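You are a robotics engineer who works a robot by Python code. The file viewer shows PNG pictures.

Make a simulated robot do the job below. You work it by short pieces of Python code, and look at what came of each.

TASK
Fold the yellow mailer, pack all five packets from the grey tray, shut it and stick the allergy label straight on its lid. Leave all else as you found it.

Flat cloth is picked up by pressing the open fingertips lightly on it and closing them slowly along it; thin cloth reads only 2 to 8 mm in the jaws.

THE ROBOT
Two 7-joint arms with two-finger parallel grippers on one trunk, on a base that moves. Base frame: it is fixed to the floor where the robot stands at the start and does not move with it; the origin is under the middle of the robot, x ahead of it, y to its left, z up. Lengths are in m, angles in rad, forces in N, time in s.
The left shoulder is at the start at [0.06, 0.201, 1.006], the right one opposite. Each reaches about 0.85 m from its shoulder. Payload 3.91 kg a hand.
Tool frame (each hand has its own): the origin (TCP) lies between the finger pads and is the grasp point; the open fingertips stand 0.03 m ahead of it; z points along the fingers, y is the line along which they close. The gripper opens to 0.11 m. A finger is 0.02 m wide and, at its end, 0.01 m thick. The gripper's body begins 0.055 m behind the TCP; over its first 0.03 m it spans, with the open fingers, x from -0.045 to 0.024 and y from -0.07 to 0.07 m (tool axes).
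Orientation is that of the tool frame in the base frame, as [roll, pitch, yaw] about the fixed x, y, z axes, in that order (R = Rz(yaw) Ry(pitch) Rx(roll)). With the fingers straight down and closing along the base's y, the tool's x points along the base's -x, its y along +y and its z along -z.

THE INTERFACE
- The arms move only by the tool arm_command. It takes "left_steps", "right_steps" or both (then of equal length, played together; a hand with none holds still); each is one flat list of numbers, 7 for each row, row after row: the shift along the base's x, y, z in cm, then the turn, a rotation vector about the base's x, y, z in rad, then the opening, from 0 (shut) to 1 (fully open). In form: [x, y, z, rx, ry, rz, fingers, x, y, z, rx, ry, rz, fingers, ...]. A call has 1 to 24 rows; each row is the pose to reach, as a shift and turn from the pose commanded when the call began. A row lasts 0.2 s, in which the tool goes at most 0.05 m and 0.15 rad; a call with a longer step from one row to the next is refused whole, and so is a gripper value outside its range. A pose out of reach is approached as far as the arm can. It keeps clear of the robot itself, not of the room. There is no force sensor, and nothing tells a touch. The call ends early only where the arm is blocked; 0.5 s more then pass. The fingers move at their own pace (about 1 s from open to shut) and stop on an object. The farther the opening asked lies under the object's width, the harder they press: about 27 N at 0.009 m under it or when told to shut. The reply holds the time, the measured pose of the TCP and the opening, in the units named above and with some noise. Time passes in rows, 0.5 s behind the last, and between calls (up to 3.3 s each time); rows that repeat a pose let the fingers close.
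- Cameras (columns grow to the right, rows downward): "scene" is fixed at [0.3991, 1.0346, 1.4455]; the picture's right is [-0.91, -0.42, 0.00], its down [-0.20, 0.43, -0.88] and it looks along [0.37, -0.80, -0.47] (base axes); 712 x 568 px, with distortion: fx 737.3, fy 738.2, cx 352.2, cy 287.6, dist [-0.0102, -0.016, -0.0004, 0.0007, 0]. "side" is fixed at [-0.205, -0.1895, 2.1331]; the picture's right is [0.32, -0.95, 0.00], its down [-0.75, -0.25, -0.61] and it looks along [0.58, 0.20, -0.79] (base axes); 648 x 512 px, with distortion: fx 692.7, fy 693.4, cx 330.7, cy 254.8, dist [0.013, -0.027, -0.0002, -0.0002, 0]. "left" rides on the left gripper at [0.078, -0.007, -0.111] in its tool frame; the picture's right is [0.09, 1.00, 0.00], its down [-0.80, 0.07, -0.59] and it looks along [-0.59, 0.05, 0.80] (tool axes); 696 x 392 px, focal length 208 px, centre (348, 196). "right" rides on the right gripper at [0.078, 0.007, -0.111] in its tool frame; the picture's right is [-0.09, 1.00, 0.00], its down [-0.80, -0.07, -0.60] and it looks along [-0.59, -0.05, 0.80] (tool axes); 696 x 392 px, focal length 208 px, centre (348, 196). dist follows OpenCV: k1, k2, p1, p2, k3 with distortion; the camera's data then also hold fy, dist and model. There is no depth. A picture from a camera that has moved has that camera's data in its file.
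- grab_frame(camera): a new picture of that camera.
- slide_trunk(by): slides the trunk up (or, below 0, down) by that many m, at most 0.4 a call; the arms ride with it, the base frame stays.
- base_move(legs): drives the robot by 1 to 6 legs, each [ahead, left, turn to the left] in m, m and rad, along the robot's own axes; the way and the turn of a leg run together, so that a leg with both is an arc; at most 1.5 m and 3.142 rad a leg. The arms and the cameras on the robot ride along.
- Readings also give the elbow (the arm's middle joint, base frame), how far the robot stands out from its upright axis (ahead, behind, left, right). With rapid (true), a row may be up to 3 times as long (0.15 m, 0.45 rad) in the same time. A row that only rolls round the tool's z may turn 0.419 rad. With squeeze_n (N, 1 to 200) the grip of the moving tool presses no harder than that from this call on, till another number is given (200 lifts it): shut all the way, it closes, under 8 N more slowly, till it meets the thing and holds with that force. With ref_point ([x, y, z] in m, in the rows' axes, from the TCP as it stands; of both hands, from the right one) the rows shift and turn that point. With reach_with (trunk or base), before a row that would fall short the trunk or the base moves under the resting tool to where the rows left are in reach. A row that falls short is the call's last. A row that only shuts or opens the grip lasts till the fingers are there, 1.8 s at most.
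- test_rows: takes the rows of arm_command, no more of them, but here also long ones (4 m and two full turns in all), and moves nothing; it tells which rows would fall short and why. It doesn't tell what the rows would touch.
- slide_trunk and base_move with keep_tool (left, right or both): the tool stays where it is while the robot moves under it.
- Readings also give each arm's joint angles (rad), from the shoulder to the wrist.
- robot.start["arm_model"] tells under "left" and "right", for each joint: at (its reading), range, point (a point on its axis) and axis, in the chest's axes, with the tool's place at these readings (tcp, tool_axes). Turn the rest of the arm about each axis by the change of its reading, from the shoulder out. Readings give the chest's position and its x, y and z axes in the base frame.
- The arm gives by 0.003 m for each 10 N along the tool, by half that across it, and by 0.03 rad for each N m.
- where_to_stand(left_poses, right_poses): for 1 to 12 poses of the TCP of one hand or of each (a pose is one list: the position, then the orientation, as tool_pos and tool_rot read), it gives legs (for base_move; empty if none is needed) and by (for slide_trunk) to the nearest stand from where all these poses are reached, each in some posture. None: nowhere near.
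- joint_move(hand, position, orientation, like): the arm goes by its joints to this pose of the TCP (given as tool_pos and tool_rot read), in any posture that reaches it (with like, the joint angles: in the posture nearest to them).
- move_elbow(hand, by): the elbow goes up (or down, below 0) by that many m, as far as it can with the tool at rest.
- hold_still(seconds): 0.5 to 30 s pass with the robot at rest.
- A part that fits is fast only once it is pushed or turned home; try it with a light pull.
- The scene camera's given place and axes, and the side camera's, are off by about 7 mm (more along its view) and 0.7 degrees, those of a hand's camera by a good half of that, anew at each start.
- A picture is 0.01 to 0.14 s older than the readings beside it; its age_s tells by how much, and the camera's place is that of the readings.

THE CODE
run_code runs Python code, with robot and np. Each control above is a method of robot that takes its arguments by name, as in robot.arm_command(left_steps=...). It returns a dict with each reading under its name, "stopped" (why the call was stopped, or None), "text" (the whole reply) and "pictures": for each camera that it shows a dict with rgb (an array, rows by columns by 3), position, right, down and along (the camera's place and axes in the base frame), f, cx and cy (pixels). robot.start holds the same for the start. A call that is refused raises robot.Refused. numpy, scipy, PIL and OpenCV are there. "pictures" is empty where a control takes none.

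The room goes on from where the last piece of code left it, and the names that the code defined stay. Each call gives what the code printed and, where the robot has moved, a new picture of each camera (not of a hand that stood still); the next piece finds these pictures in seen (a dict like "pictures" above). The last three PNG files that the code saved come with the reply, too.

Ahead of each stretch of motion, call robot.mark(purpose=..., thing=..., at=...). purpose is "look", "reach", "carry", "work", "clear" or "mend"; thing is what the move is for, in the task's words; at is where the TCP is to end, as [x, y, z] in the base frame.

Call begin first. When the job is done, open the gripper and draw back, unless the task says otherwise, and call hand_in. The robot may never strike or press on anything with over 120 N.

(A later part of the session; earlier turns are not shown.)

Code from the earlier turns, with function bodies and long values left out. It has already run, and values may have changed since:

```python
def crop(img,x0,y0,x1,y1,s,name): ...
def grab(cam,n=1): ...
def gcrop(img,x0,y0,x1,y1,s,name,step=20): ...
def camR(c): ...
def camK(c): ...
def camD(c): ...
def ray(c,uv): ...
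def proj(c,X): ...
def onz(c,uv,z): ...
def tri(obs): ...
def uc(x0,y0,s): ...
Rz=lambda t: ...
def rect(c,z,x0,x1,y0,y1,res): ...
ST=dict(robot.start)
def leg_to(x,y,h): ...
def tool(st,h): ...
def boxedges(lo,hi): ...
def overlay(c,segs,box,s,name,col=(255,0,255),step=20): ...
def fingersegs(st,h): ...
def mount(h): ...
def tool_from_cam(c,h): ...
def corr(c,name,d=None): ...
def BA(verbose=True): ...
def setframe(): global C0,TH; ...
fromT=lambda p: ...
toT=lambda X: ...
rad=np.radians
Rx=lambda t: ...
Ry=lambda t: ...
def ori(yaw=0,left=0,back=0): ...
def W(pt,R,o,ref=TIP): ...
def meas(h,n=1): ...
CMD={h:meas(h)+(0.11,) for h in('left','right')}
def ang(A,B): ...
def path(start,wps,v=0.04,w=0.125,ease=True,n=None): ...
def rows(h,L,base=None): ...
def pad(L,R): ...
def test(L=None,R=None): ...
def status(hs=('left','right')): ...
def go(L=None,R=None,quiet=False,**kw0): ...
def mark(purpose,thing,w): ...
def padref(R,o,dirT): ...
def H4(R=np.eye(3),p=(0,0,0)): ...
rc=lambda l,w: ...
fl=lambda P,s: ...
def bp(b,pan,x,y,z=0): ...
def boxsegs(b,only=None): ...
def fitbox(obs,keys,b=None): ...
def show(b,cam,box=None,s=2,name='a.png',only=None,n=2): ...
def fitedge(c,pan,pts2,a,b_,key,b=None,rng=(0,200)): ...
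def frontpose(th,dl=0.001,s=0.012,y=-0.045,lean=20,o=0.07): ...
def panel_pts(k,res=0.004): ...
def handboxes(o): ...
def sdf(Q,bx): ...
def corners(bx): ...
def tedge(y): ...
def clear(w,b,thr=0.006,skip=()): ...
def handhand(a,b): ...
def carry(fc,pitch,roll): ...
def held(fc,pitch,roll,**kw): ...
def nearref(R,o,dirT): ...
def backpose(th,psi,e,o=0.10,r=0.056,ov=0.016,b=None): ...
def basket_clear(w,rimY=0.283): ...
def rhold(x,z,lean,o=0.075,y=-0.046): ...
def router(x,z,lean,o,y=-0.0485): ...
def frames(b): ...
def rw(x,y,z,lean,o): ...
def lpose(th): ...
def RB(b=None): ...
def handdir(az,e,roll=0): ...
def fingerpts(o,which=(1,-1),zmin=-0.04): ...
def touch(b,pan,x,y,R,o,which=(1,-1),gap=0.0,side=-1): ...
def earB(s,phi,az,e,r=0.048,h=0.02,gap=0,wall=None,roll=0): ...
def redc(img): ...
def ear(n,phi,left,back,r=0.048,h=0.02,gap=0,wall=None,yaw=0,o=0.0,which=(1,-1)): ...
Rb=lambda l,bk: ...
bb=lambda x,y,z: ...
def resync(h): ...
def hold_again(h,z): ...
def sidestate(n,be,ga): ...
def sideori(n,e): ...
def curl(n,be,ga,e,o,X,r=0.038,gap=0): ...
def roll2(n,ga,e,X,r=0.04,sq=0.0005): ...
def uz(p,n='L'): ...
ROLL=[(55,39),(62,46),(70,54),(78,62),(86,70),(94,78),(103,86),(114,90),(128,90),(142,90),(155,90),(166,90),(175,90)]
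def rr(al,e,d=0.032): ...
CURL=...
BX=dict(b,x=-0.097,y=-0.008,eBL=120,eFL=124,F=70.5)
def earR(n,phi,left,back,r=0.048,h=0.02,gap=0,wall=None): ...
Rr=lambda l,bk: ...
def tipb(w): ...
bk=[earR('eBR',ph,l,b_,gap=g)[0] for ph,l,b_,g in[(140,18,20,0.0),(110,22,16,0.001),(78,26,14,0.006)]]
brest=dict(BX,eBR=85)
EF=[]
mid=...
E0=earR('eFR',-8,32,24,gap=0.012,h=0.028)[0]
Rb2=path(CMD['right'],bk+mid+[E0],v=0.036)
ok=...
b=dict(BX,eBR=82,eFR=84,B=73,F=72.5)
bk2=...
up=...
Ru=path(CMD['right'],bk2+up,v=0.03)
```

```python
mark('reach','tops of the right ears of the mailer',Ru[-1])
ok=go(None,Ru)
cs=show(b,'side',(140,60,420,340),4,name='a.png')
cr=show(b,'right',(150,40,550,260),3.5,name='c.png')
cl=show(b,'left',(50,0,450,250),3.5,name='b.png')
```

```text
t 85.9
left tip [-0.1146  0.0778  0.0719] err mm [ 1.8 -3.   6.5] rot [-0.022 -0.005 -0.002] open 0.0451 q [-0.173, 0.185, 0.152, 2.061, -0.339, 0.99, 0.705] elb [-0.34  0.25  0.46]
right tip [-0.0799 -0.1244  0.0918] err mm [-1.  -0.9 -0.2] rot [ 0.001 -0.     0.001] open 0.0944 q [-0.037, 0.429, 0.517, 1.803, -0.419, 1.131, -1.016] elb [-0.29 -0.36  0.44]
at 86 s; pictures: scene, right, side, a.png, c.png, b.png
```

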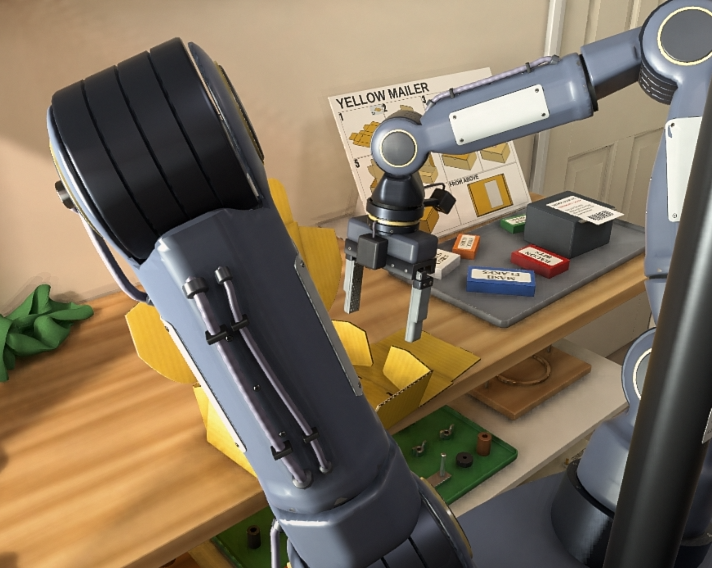

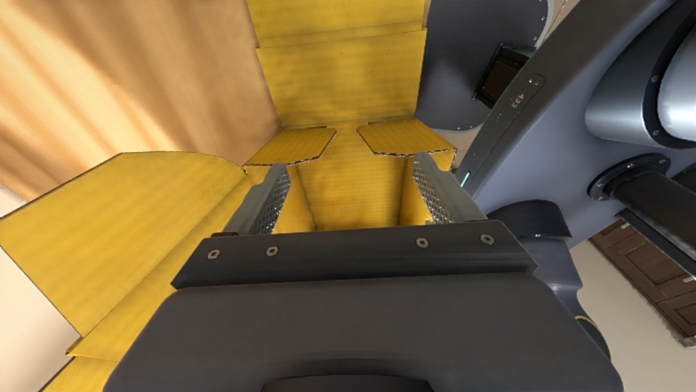

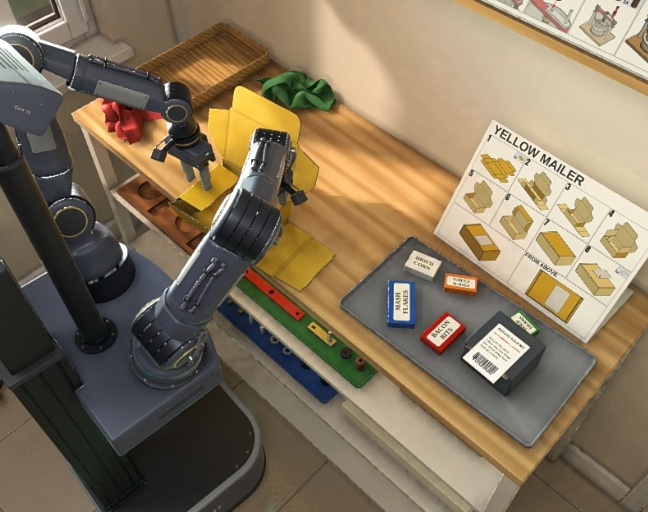

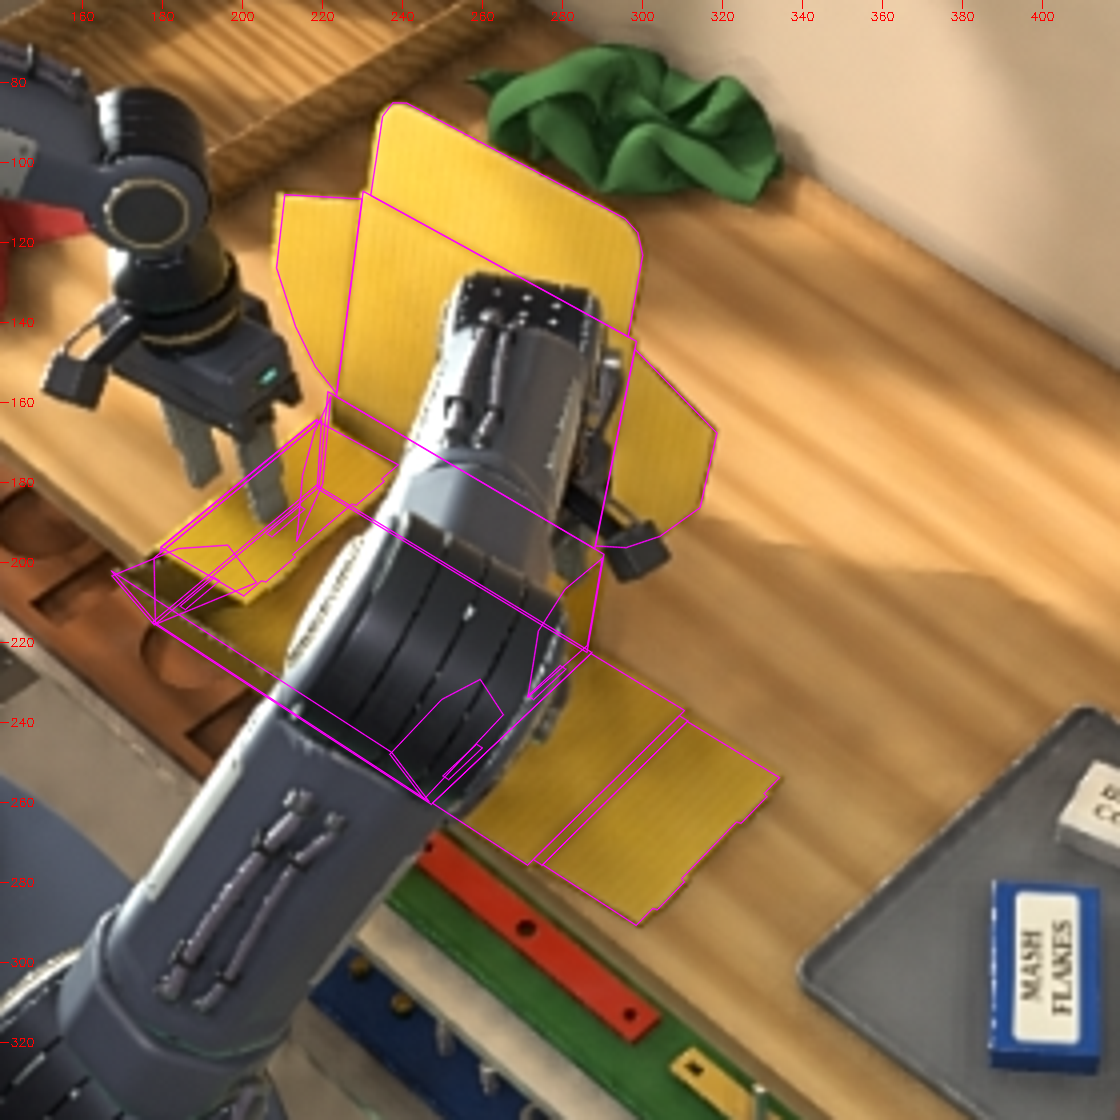

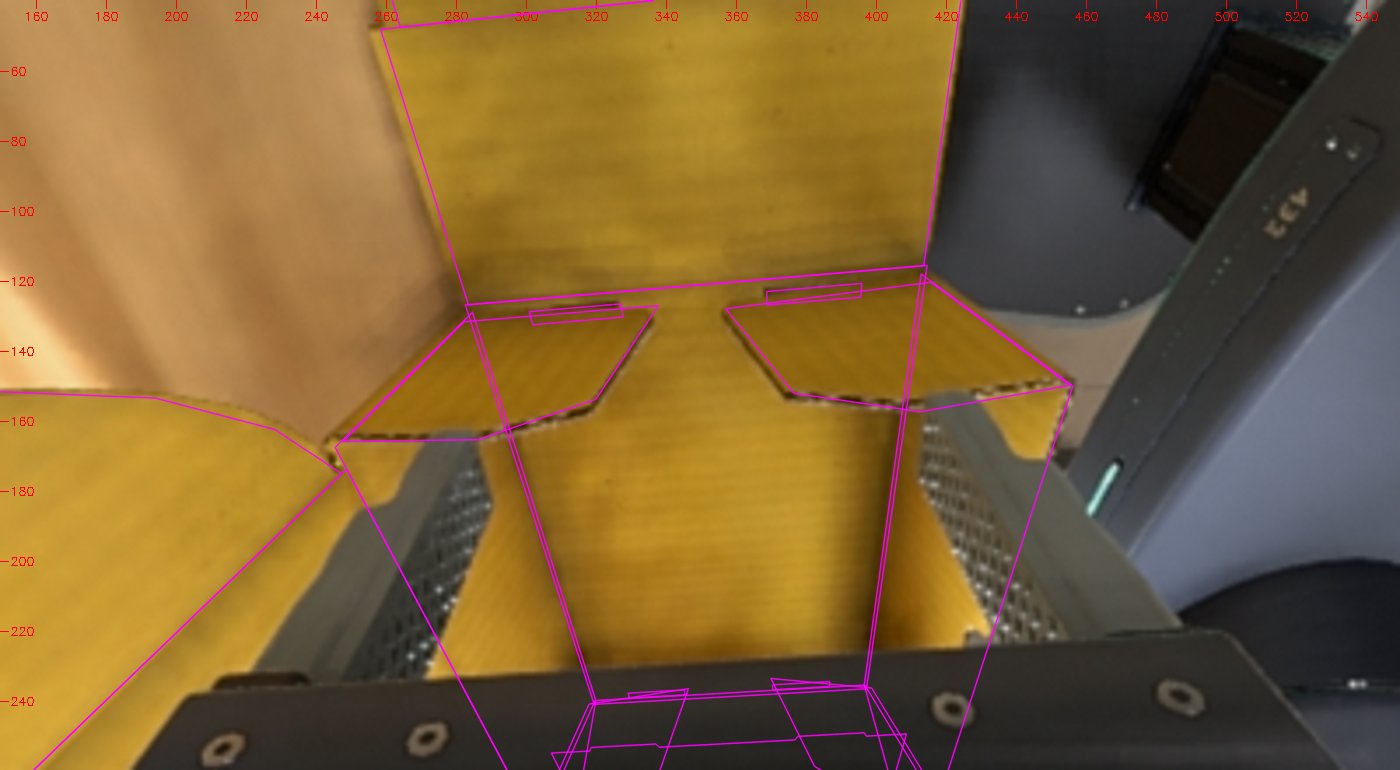

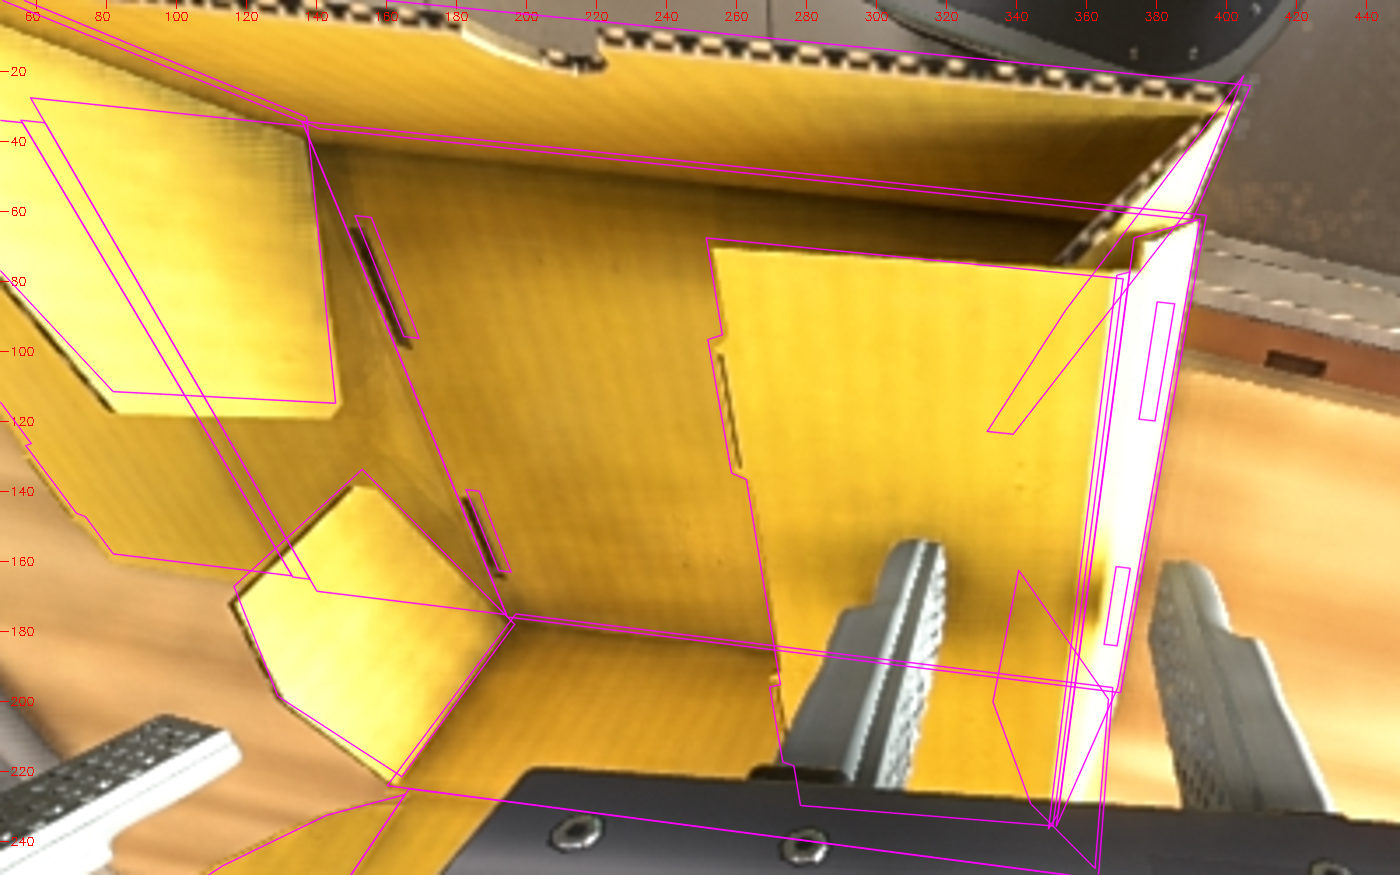

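```python
BX.update(eBR=82,eFR=84,B=73,F=73)
print(CURL,ROLL)
p,R=meas('left');o=ST['left_opening']
print('meas inner',uz(p+R@[0,-o/2,0.03]),'outer',uz(p+R@[0,o/2,0.03]),RB().T@R)
pc,Rc,oc=CMD['left'];print('cmd inner',uz(pc+Rc@[0,-oc/2,0.03]),'outer',uz(pc+Rc@[0,oc/2,0.03]),np.round(RB().T@Rc,3))
for ga,e in [(80,68),(90,66),(105,64),(120,66),(135,70),(150,76),(165,83),(178,89)]:
    w,b_=roll2('L',ga,e,-0.005,r=0.028);p_,R_,o_=w
    print(ga,e,round(o_,4),'in',uz(p_+R_@[0,-o_/2,0.03]),'out',uz(p_+R_@[0,o_/2,0.03]),clear(w,dict(b_,F=91,B=91,eFL=90,eBL=90),0.004))
```

```text
[(0, 0, 47, 0, -0.05, np.float64(0.04917605247800004), 0.005), (5, 4, 46, 0, -0.05, np.float64(0.04544366367848662), 0), (12, 10, 45, 0, -0.047, np.float64(0.0415438446895219), 0), (20, 16, 43, 0, -0.03, 0.04, 0), (29, 22, 41, 0.012, -0.012, 0.039, 0), (39, 29, 39, 0.028, -0.005, 0.039, 0), (49, 35, 38, 0.042, -0.005, 0.038, 0), (59, 41, 38, 0.052, -0.005, 0.038, 0), (68, 45, 38, 0.055, -0.005, 0.038, 0), (77, 49, 38, 0.056, -0.005, 0.038, 0), (84, 52, 38, 0.056, -0.005, 0.039, 0)] [(55, 39), (62, 46), (70, 54), (78, 62), (86, 70), (94, 78), (103, 86), (114, 90), (128, 90), (142, 90), (155, 90), (166, 90), (175, 90)]
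meas inner [-0.004 -0.048  0.074] outer [-0.004 -0.003  0.07 ] [[-1.      0.0019  0.0017]
 [ 0.0017  0.9957 -0.0923]
 [-0.0019 -0.0923 -0.9957]]
cmd inner [-0.005 -0.045  0.067] outer [-0.005  0.     0.064] [[-1.    -0.    -0.   ]
 [ 0.     0.998 -0.07 ]
 [ 0.    -0.07  -0.998]]
80 68 0.0348 in [-0.005 -0.032  0.082] out [-0.005  0.001  0.069] ['oL/f+tip 0.3', 'sL/f+tip 0.3', 'iL/f-tip 0.1']
90 66 0.0365 in [-0.005 -0.033  0.077] out [-0.005  0.001  0.062] ['oL/f+tip -0.1', 'sL/f+tip 3.2', 'iL/f-tip 0.1']
105 64 0.037 in [-0.005 -0.033  0.069] out [-0.005  0.001  0.052] ['eBL/f+tip 3.0', 'eFL/f+tip 2.6', 'oL/f+tip 0.5', 'iL/f-tip 0.1']
120 66 0.0342 in [-0.005 -0.031  0.061] out [-0.005  0.001  0.047] ['eBL/f+tip 2.6', 'eFL/f+tip 2.6', 'oL/f+tip -0.3', 'iL/f-tip 0.1']
135 70 0.0292 in [-0.005 -0.027  0.054] out [-0.005  0.001  0.044] ['eBL/f+tip 2.7', 'eFL/f+tip 2.7', 'oL/f+tip 0.4', 'iL/f-tip 0.1']
150 76 0.0228 in [-0.005 -0.021  0.049] out [-0.005  0.001  0.043] ['eBL/f+tip 2.6', 'eFL/f+tip 2.6', 'oL/f+tip -0.2', 'iL/f-tip 0.1']
165 83 0.0158 in [-0.005 -0.015  0.045] out [-0.005  0.001  0.043] ['eBL/f+tip 2.6', 'eFL/f+tip 2.6', 'oL/f+tip -0.4', 'sL/f+ 2.9', 'iL/f-tip 0.1']
178 89 0.0095 in [-0.005 -0.009  0.043] out [-0.005  0.001  0.043] ['eBL/f+tip 2.6', 'eFL/f+tip 2.6', 'oL/f+tip -0.4', 'sL/f+ 0.0', 'iL/f-tip 0.1']
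at 86 s; pictures: none, as the robot has not moved
```

```python
def peak(wa):
    a=rad(wa);return 0.072-0.042*np.sin(a)+0.068*np.cos(a), 0.042*np.cos(a)+0.068*np.sin(a)-0.00125
was=[73,73,75.5,78,81,84,87,90,92.3,92.3,92.3]
itf=[-0.008,0.002,0.003,0.003,0.003,0.003,0.003,0.003,0.004,0.006,0.007]
RP=[]
for k,(wa,it) in enumerate(zip(was,itf)):
    o=2*(peak(was[min(k+1,len(was)-1)])[0]-0.005)
    if k==0:o=0.094
    RP.append(W(bb(0.0005,-0.115,peak(wa)[1]-it),Rr(8,0),o))
def Lout(u,z,e,o,X=-0.005): return W(bb(X,0.113+u,z),sideori('L',e),o,[0,o/2,0.03])
LP=[Lout(0.0,0.0635,81,0.045),Lout(0.0,0.064,75,0.045),Lout(0.001,0.064,70,0.045),Lout(0.002,0.064,67,0.041),Lout(0.003,0.064,66,0.041),Lout(0.003,0.064,66,0.0365)]
LP+= [LP[-1]]*(len(RP)-len(LP))
for l,r in zip(LP,RP): print(uz(l[0]+l[1]@[0,-l[2]/2,0.03]),tipb(r),round(r[2],4),handhand(l,r),basket_clear(l,0.37))
mark('work','draw the long walls of the mailer upright by its right ears',RP[-1])
ok=go(LP,RP)
b=dict(BX,F=92,B=92,eFL=88,eBL=88,oL=88.5,sL=43,iL=43)
cs=show(b,'side',(140,60,420,340),4,name='a.png')
cr=show(b,'right',(150,40,550,260),3.5,name='c.png')
cl=show(b,'left',(50,0,450,250),3.5,name='b.png')
```

```text
[-0.005 -0.044  0.071] [ 0.    -0.115  0.084] 0.094 (0.126, 'body/motor') 230
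[-0.005 -0.043  0.076] [ 0.    -0.115  0.074] 0.0867 (0.135, 'body/motor') 220
[-0.005 -0.041  0.079] [ 0.    -0.115  0.072] 0.0801 (0.146, 'body/motor') 212
[-0.005 -0.036  0.08 ] [ 0.    -0.115  0.071] 0.0723 (0.154, 'body/motor') 204
[-0.005 -0.034  0.081] [ 0.    -0.115  0.069] 0.0647 (0.157, 'body/motor') 202
[-0.005 -0.03   0.079] [ 0.    -0.115  0.068] 0.0572 (0.16, 'body/motor') 200
[-0.005 -0.03   0.079] [ 0.    -0.115  0.066] 0.05 (0.16, 'body/motor') 200
[-0.005 -0.03   0.079] [ 0.    -0.115  0.064] 0.0446 (0.16, 'body/motor') 200
[-0.005 -0.03   0.079] [ 0.    -0.115  0.061] 0.0446 (0.16, 'body/motor') 200
[-0.005 -0.03   0.079] [ 0.    -0.115  0.059] 0.0446 (0.161, 'body/motor') 200
[-0.005 -0.03   0.079] [ 0.    -0.115  0.058] 0.0446 (0.161, 'body/motor') 200
t 88.3
left tip [-0.1172  0.0901  0.0716] err mm [0.1 0.7 0.2] rot [-0.005  0.004 -0.004] open 0.0373 q [0.07, 0.086, 0.099, 2.135, 0.077, 0.85, 0.15] elb [-0.37  0.27  0.46]
right tip [-0.0775 -0.1217  0.0639] err mm [ 1.2 -0.2  5.9] rot [ 0.001 -0.004 -0.001] open 0.0421 q [-0.037, 0.471, 0.496, 1.845, -0.454, 1.047, -0.993] elb [-0.27 -0.36  0.43]
at 88 s; pictures: scene, right, left, side, a.png, c.png, b.png
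```

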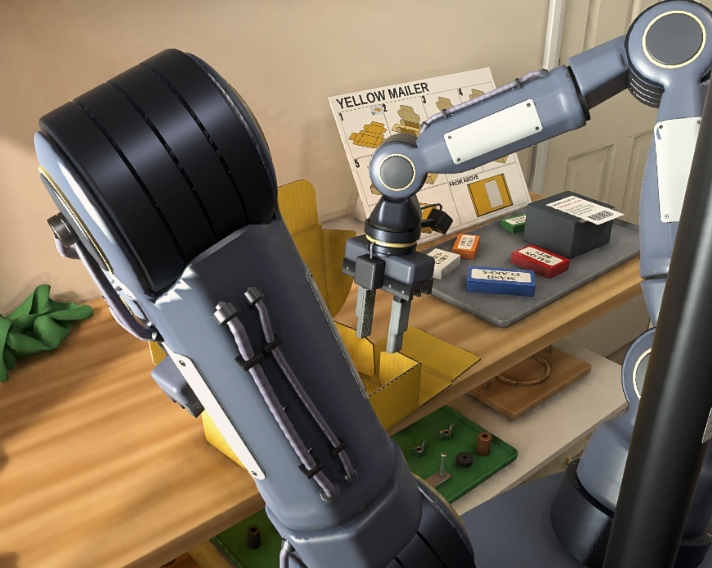

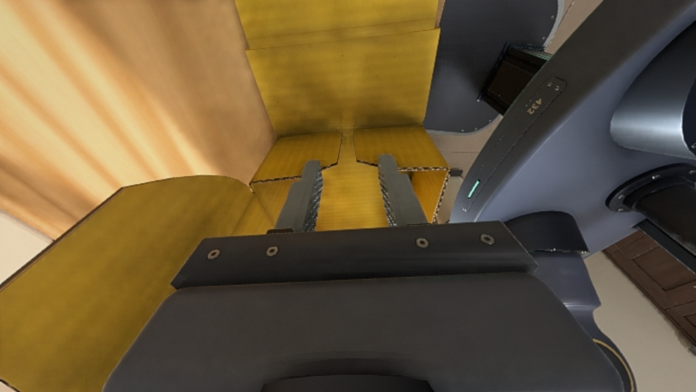

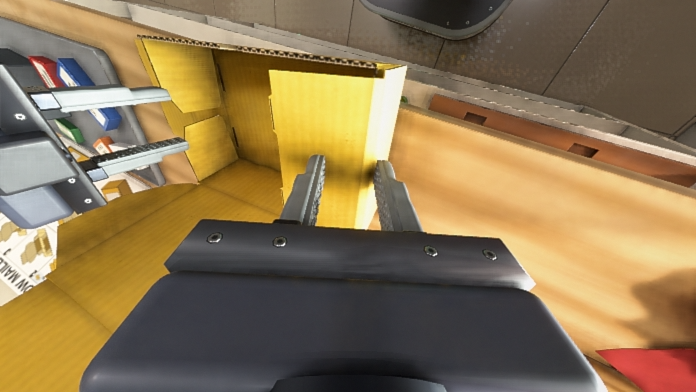

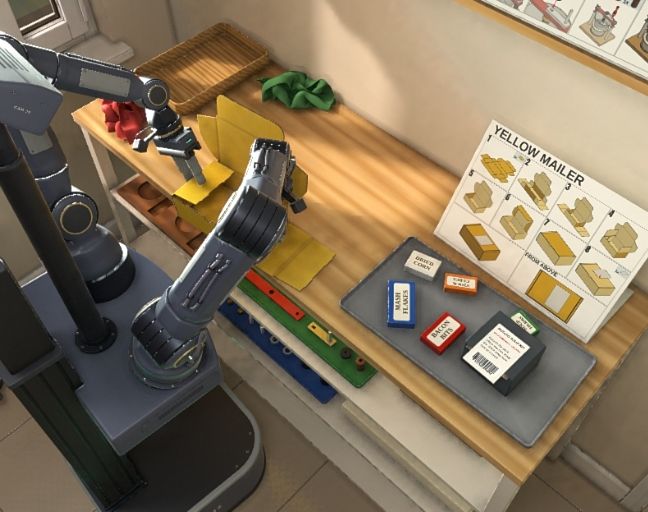

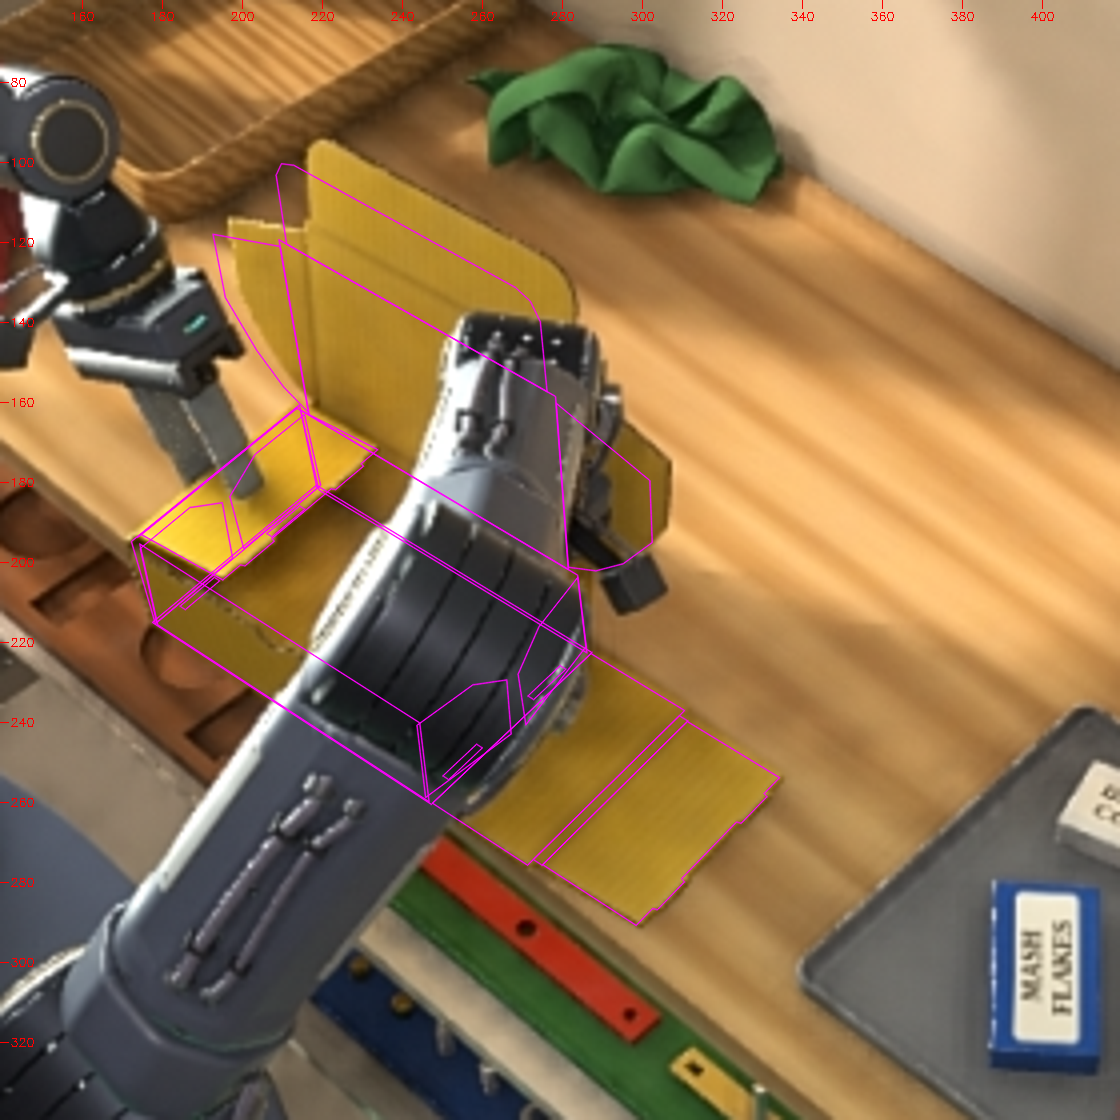

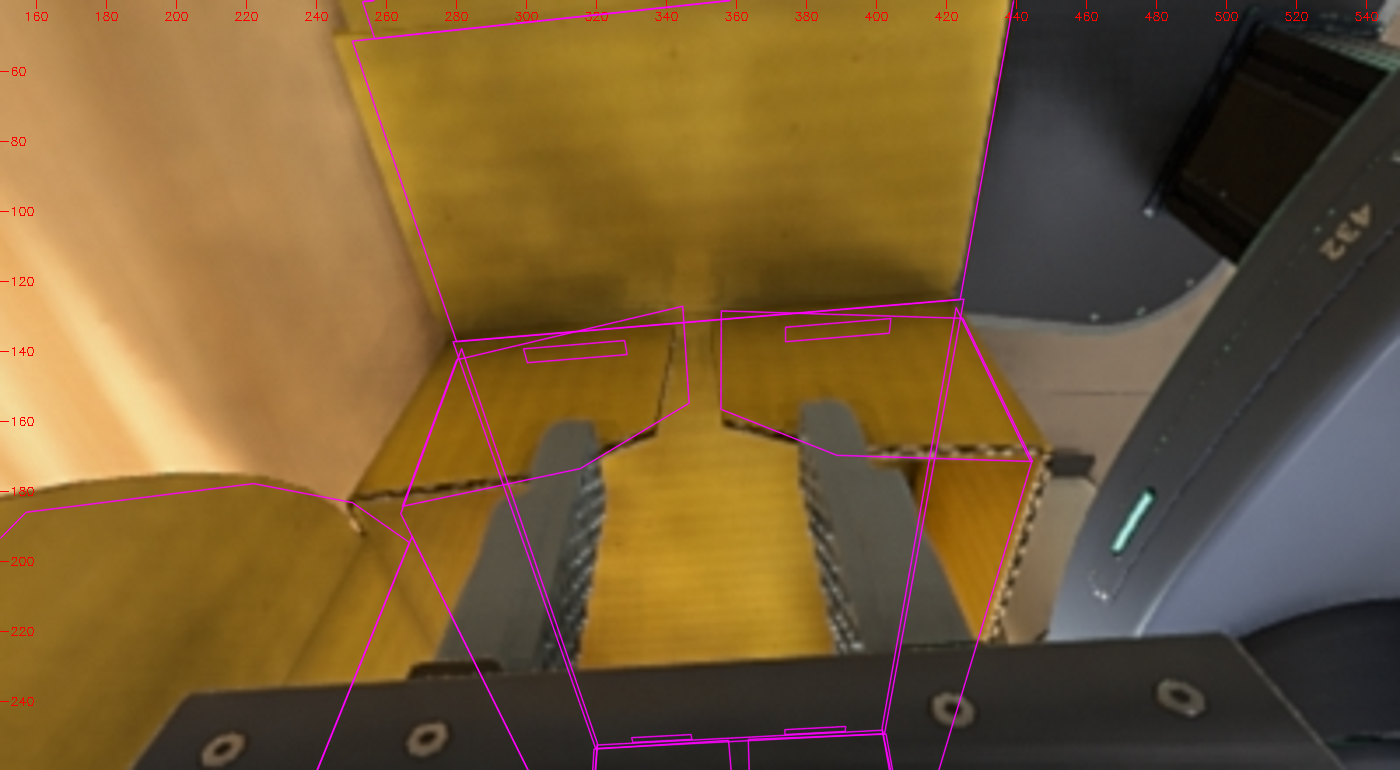

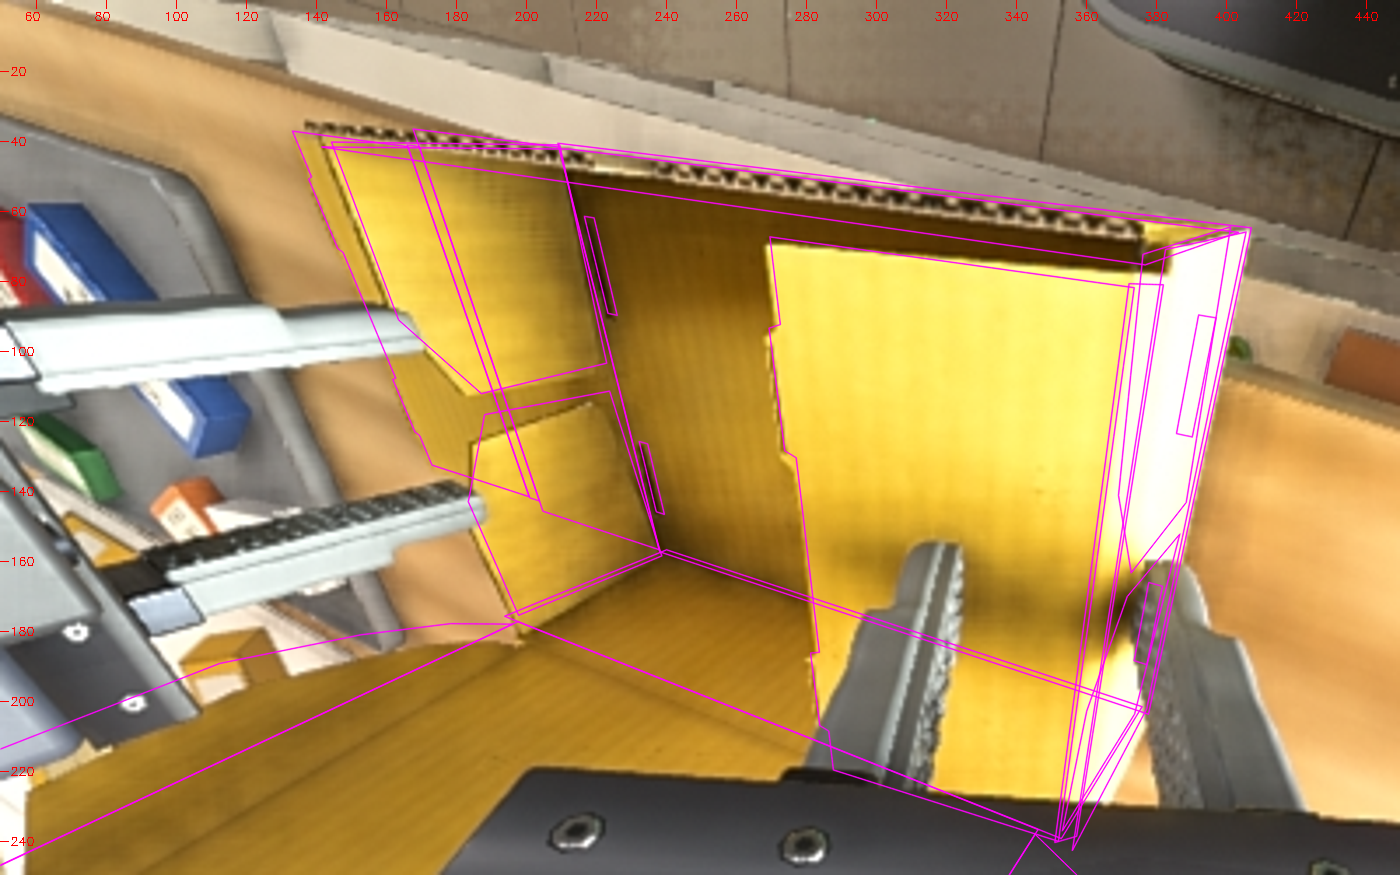

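```python
u1=uc(150,40,3.5);u2=uc(50,0,3.5);u3=uc(140,60,4)
obs=[(cr,('eBR',0.067,0.052,-0.00125),u1(656,433)),(cr,('eBR',0.0,0.068,-0.00125),u1(349,498)),(cr,('eFR',0.067,-0.052,-0.00125),u1(722,424)),(cr,('eFR',0,-0.068,-0.00125),u1(1050,450)),
(cl,('F',0.07,0.11,-0.00125),u2(305,124)),(cl,('F',0.07,-0.11,-0.00125),u2(1143,232)),(cl,('eFR',0.067,-0.052),u2(470,395)),(cl,('eBR',0.067,0.052),u2(470,445)),
(cl,('iL',0.0683,0.0655,-0.0025),u2(767,244)),(cl,('oL',0,0.071,-0.0025),u2(1250,228)),(cl,('oL',0.072,0.071,-0.0025),u2(1170,248)),
(cs,('dL',0.061,-0.108),u3(230,219)),(cs,('lid',0.138,0.103),u3(305,228)),(cs,('oR',0.072,-0.071),u3(527,866)),(cs,('oR',0.072,0.071),u3(686,711))]
b2=fitbox(obs,['x','y','yaw','F','B','eBR','eFR','oL','iL','lid'],b)
cl=show(b2,'left',(230,20,430,240),5,name='b.png')
cr=show(b2,'right',(230,100,470,240),5,name='c.png')
cs=show(b2,'side',(150,140,260,240),9,name='a.png')
```

```text
{'x': -0.0962, 'y': -0.0093, 'yaw': 9.0833, 'F': 88.9783, 'B': 84.0941, 'eBR': 85.3686, 'eFR': 87.5282, 'oL': 88.4071, 'iL': 46.0065, 'lid': 2.1897} res [-0.9 -0.   1.1  0.6  1.8 -0.5 -0.3 -0.2  1.1  0.6 -1.  -0.6  1.1 -0.9  0.4  0.5 -0.1 -1.7 -0.3  1.5  0.2  1.   0.8  0.6 -0.9 -0.9  0.9 -0.3  0.3 -0.3]
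at 88 s; pictures: b.png, c.png, a.png
```

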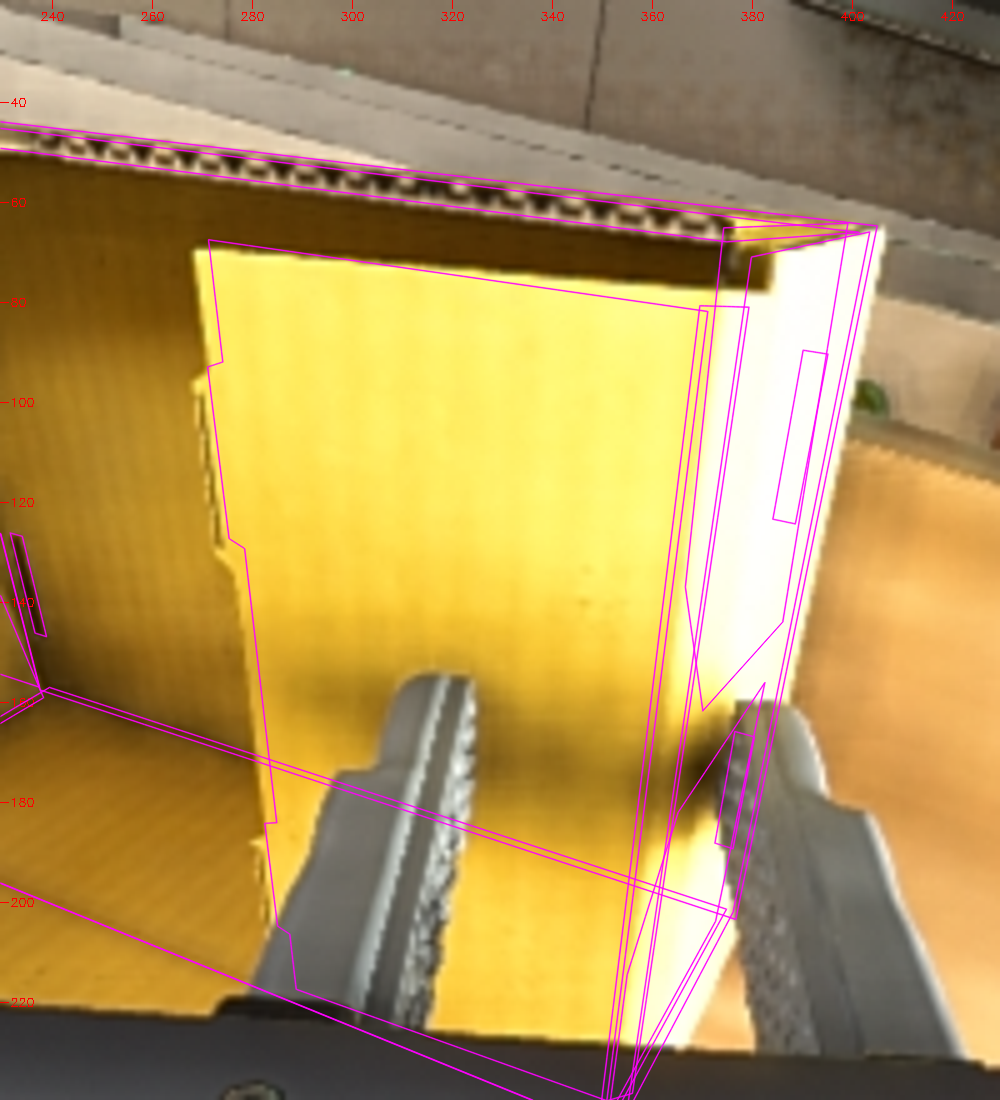

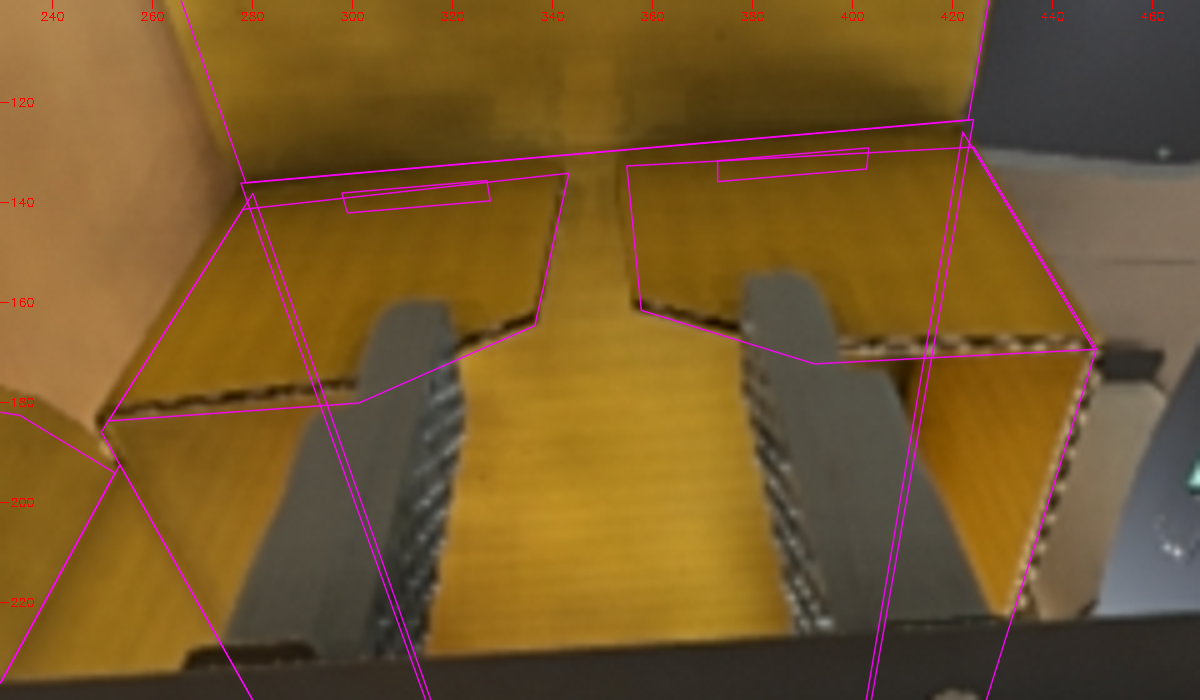

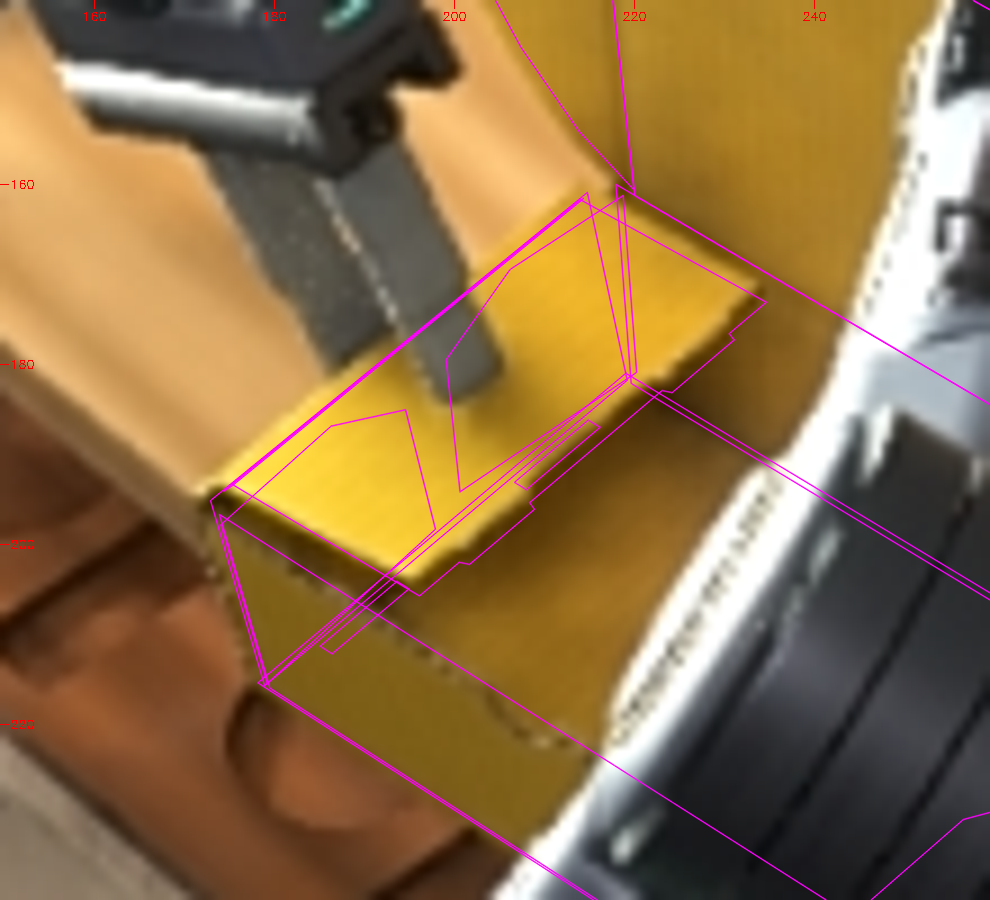

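```python
BX.update({k:b2[k] for k in('x','y','yaw','eBR','eFR')},F=89,B=88,lid=0,eFL=90,eBL=90)
RL=[roll2('L',ga,e,-0.005,r=0.028)[0] for ga,e in[(96,66),(107,65),(119,66),(131,69),(142,73),(152,77)]]
# keep each change of the opening at 3 mm or more
os_=[0.0365,0.0365,0.0335,0.030,0.026,0.0215]
RL=[(p,R,o) for (p,R,_),o in zip(RL,os_)]
p,R,o=CMD['right']
R2=[(p+RB()@[-0.0007,0,-0.0005],R,0.040),(p+RB()@[-0.0015,0,-0.0015],R,0.036),(p+RB()@[-0.0015,0,-0.0025],R,0.036)]
R2+=[R2[-1]]*(len(RL)-3)
mark('work','roll the left inner wall of the mailer down',RL[-1])
ok=go(RL,R2)
b=dict(BX,oL=90,sL=76,iL=76)
cs=show(b,'side',(150,140,310,260),7,name='a.png')
cr=show(b,'right',(150,40,550,260),3.5,name='c.png')
cl=show(b,'left',(100,0,450,250),4,name='b.png')
```

```text
t 90.0
left tip [-0.1173  0.0928  0.0466] err mm [0.1 1.1 0.9] rot [-0.004  0.006  0.002] open 0.0225 q [-0.054, 0.168, 0.093, 2.138, -0.194, 0.827, 0.461] elb [-0.35  0.26  0.46]
right tip [-0.077  -0.1201  0.062 ] err mm [3.2 1.7 6.5] rot [ 0.009 -0.009 -0.004] open 0.0341 q [-0.035, 0.469, 0.494, 1.857, -0.457, 1.03, -0.991] elb [-0.27 -0.36  0.43]
at 90 s; pictures: scene, right, left, side, a.png, c.png, b.png
```

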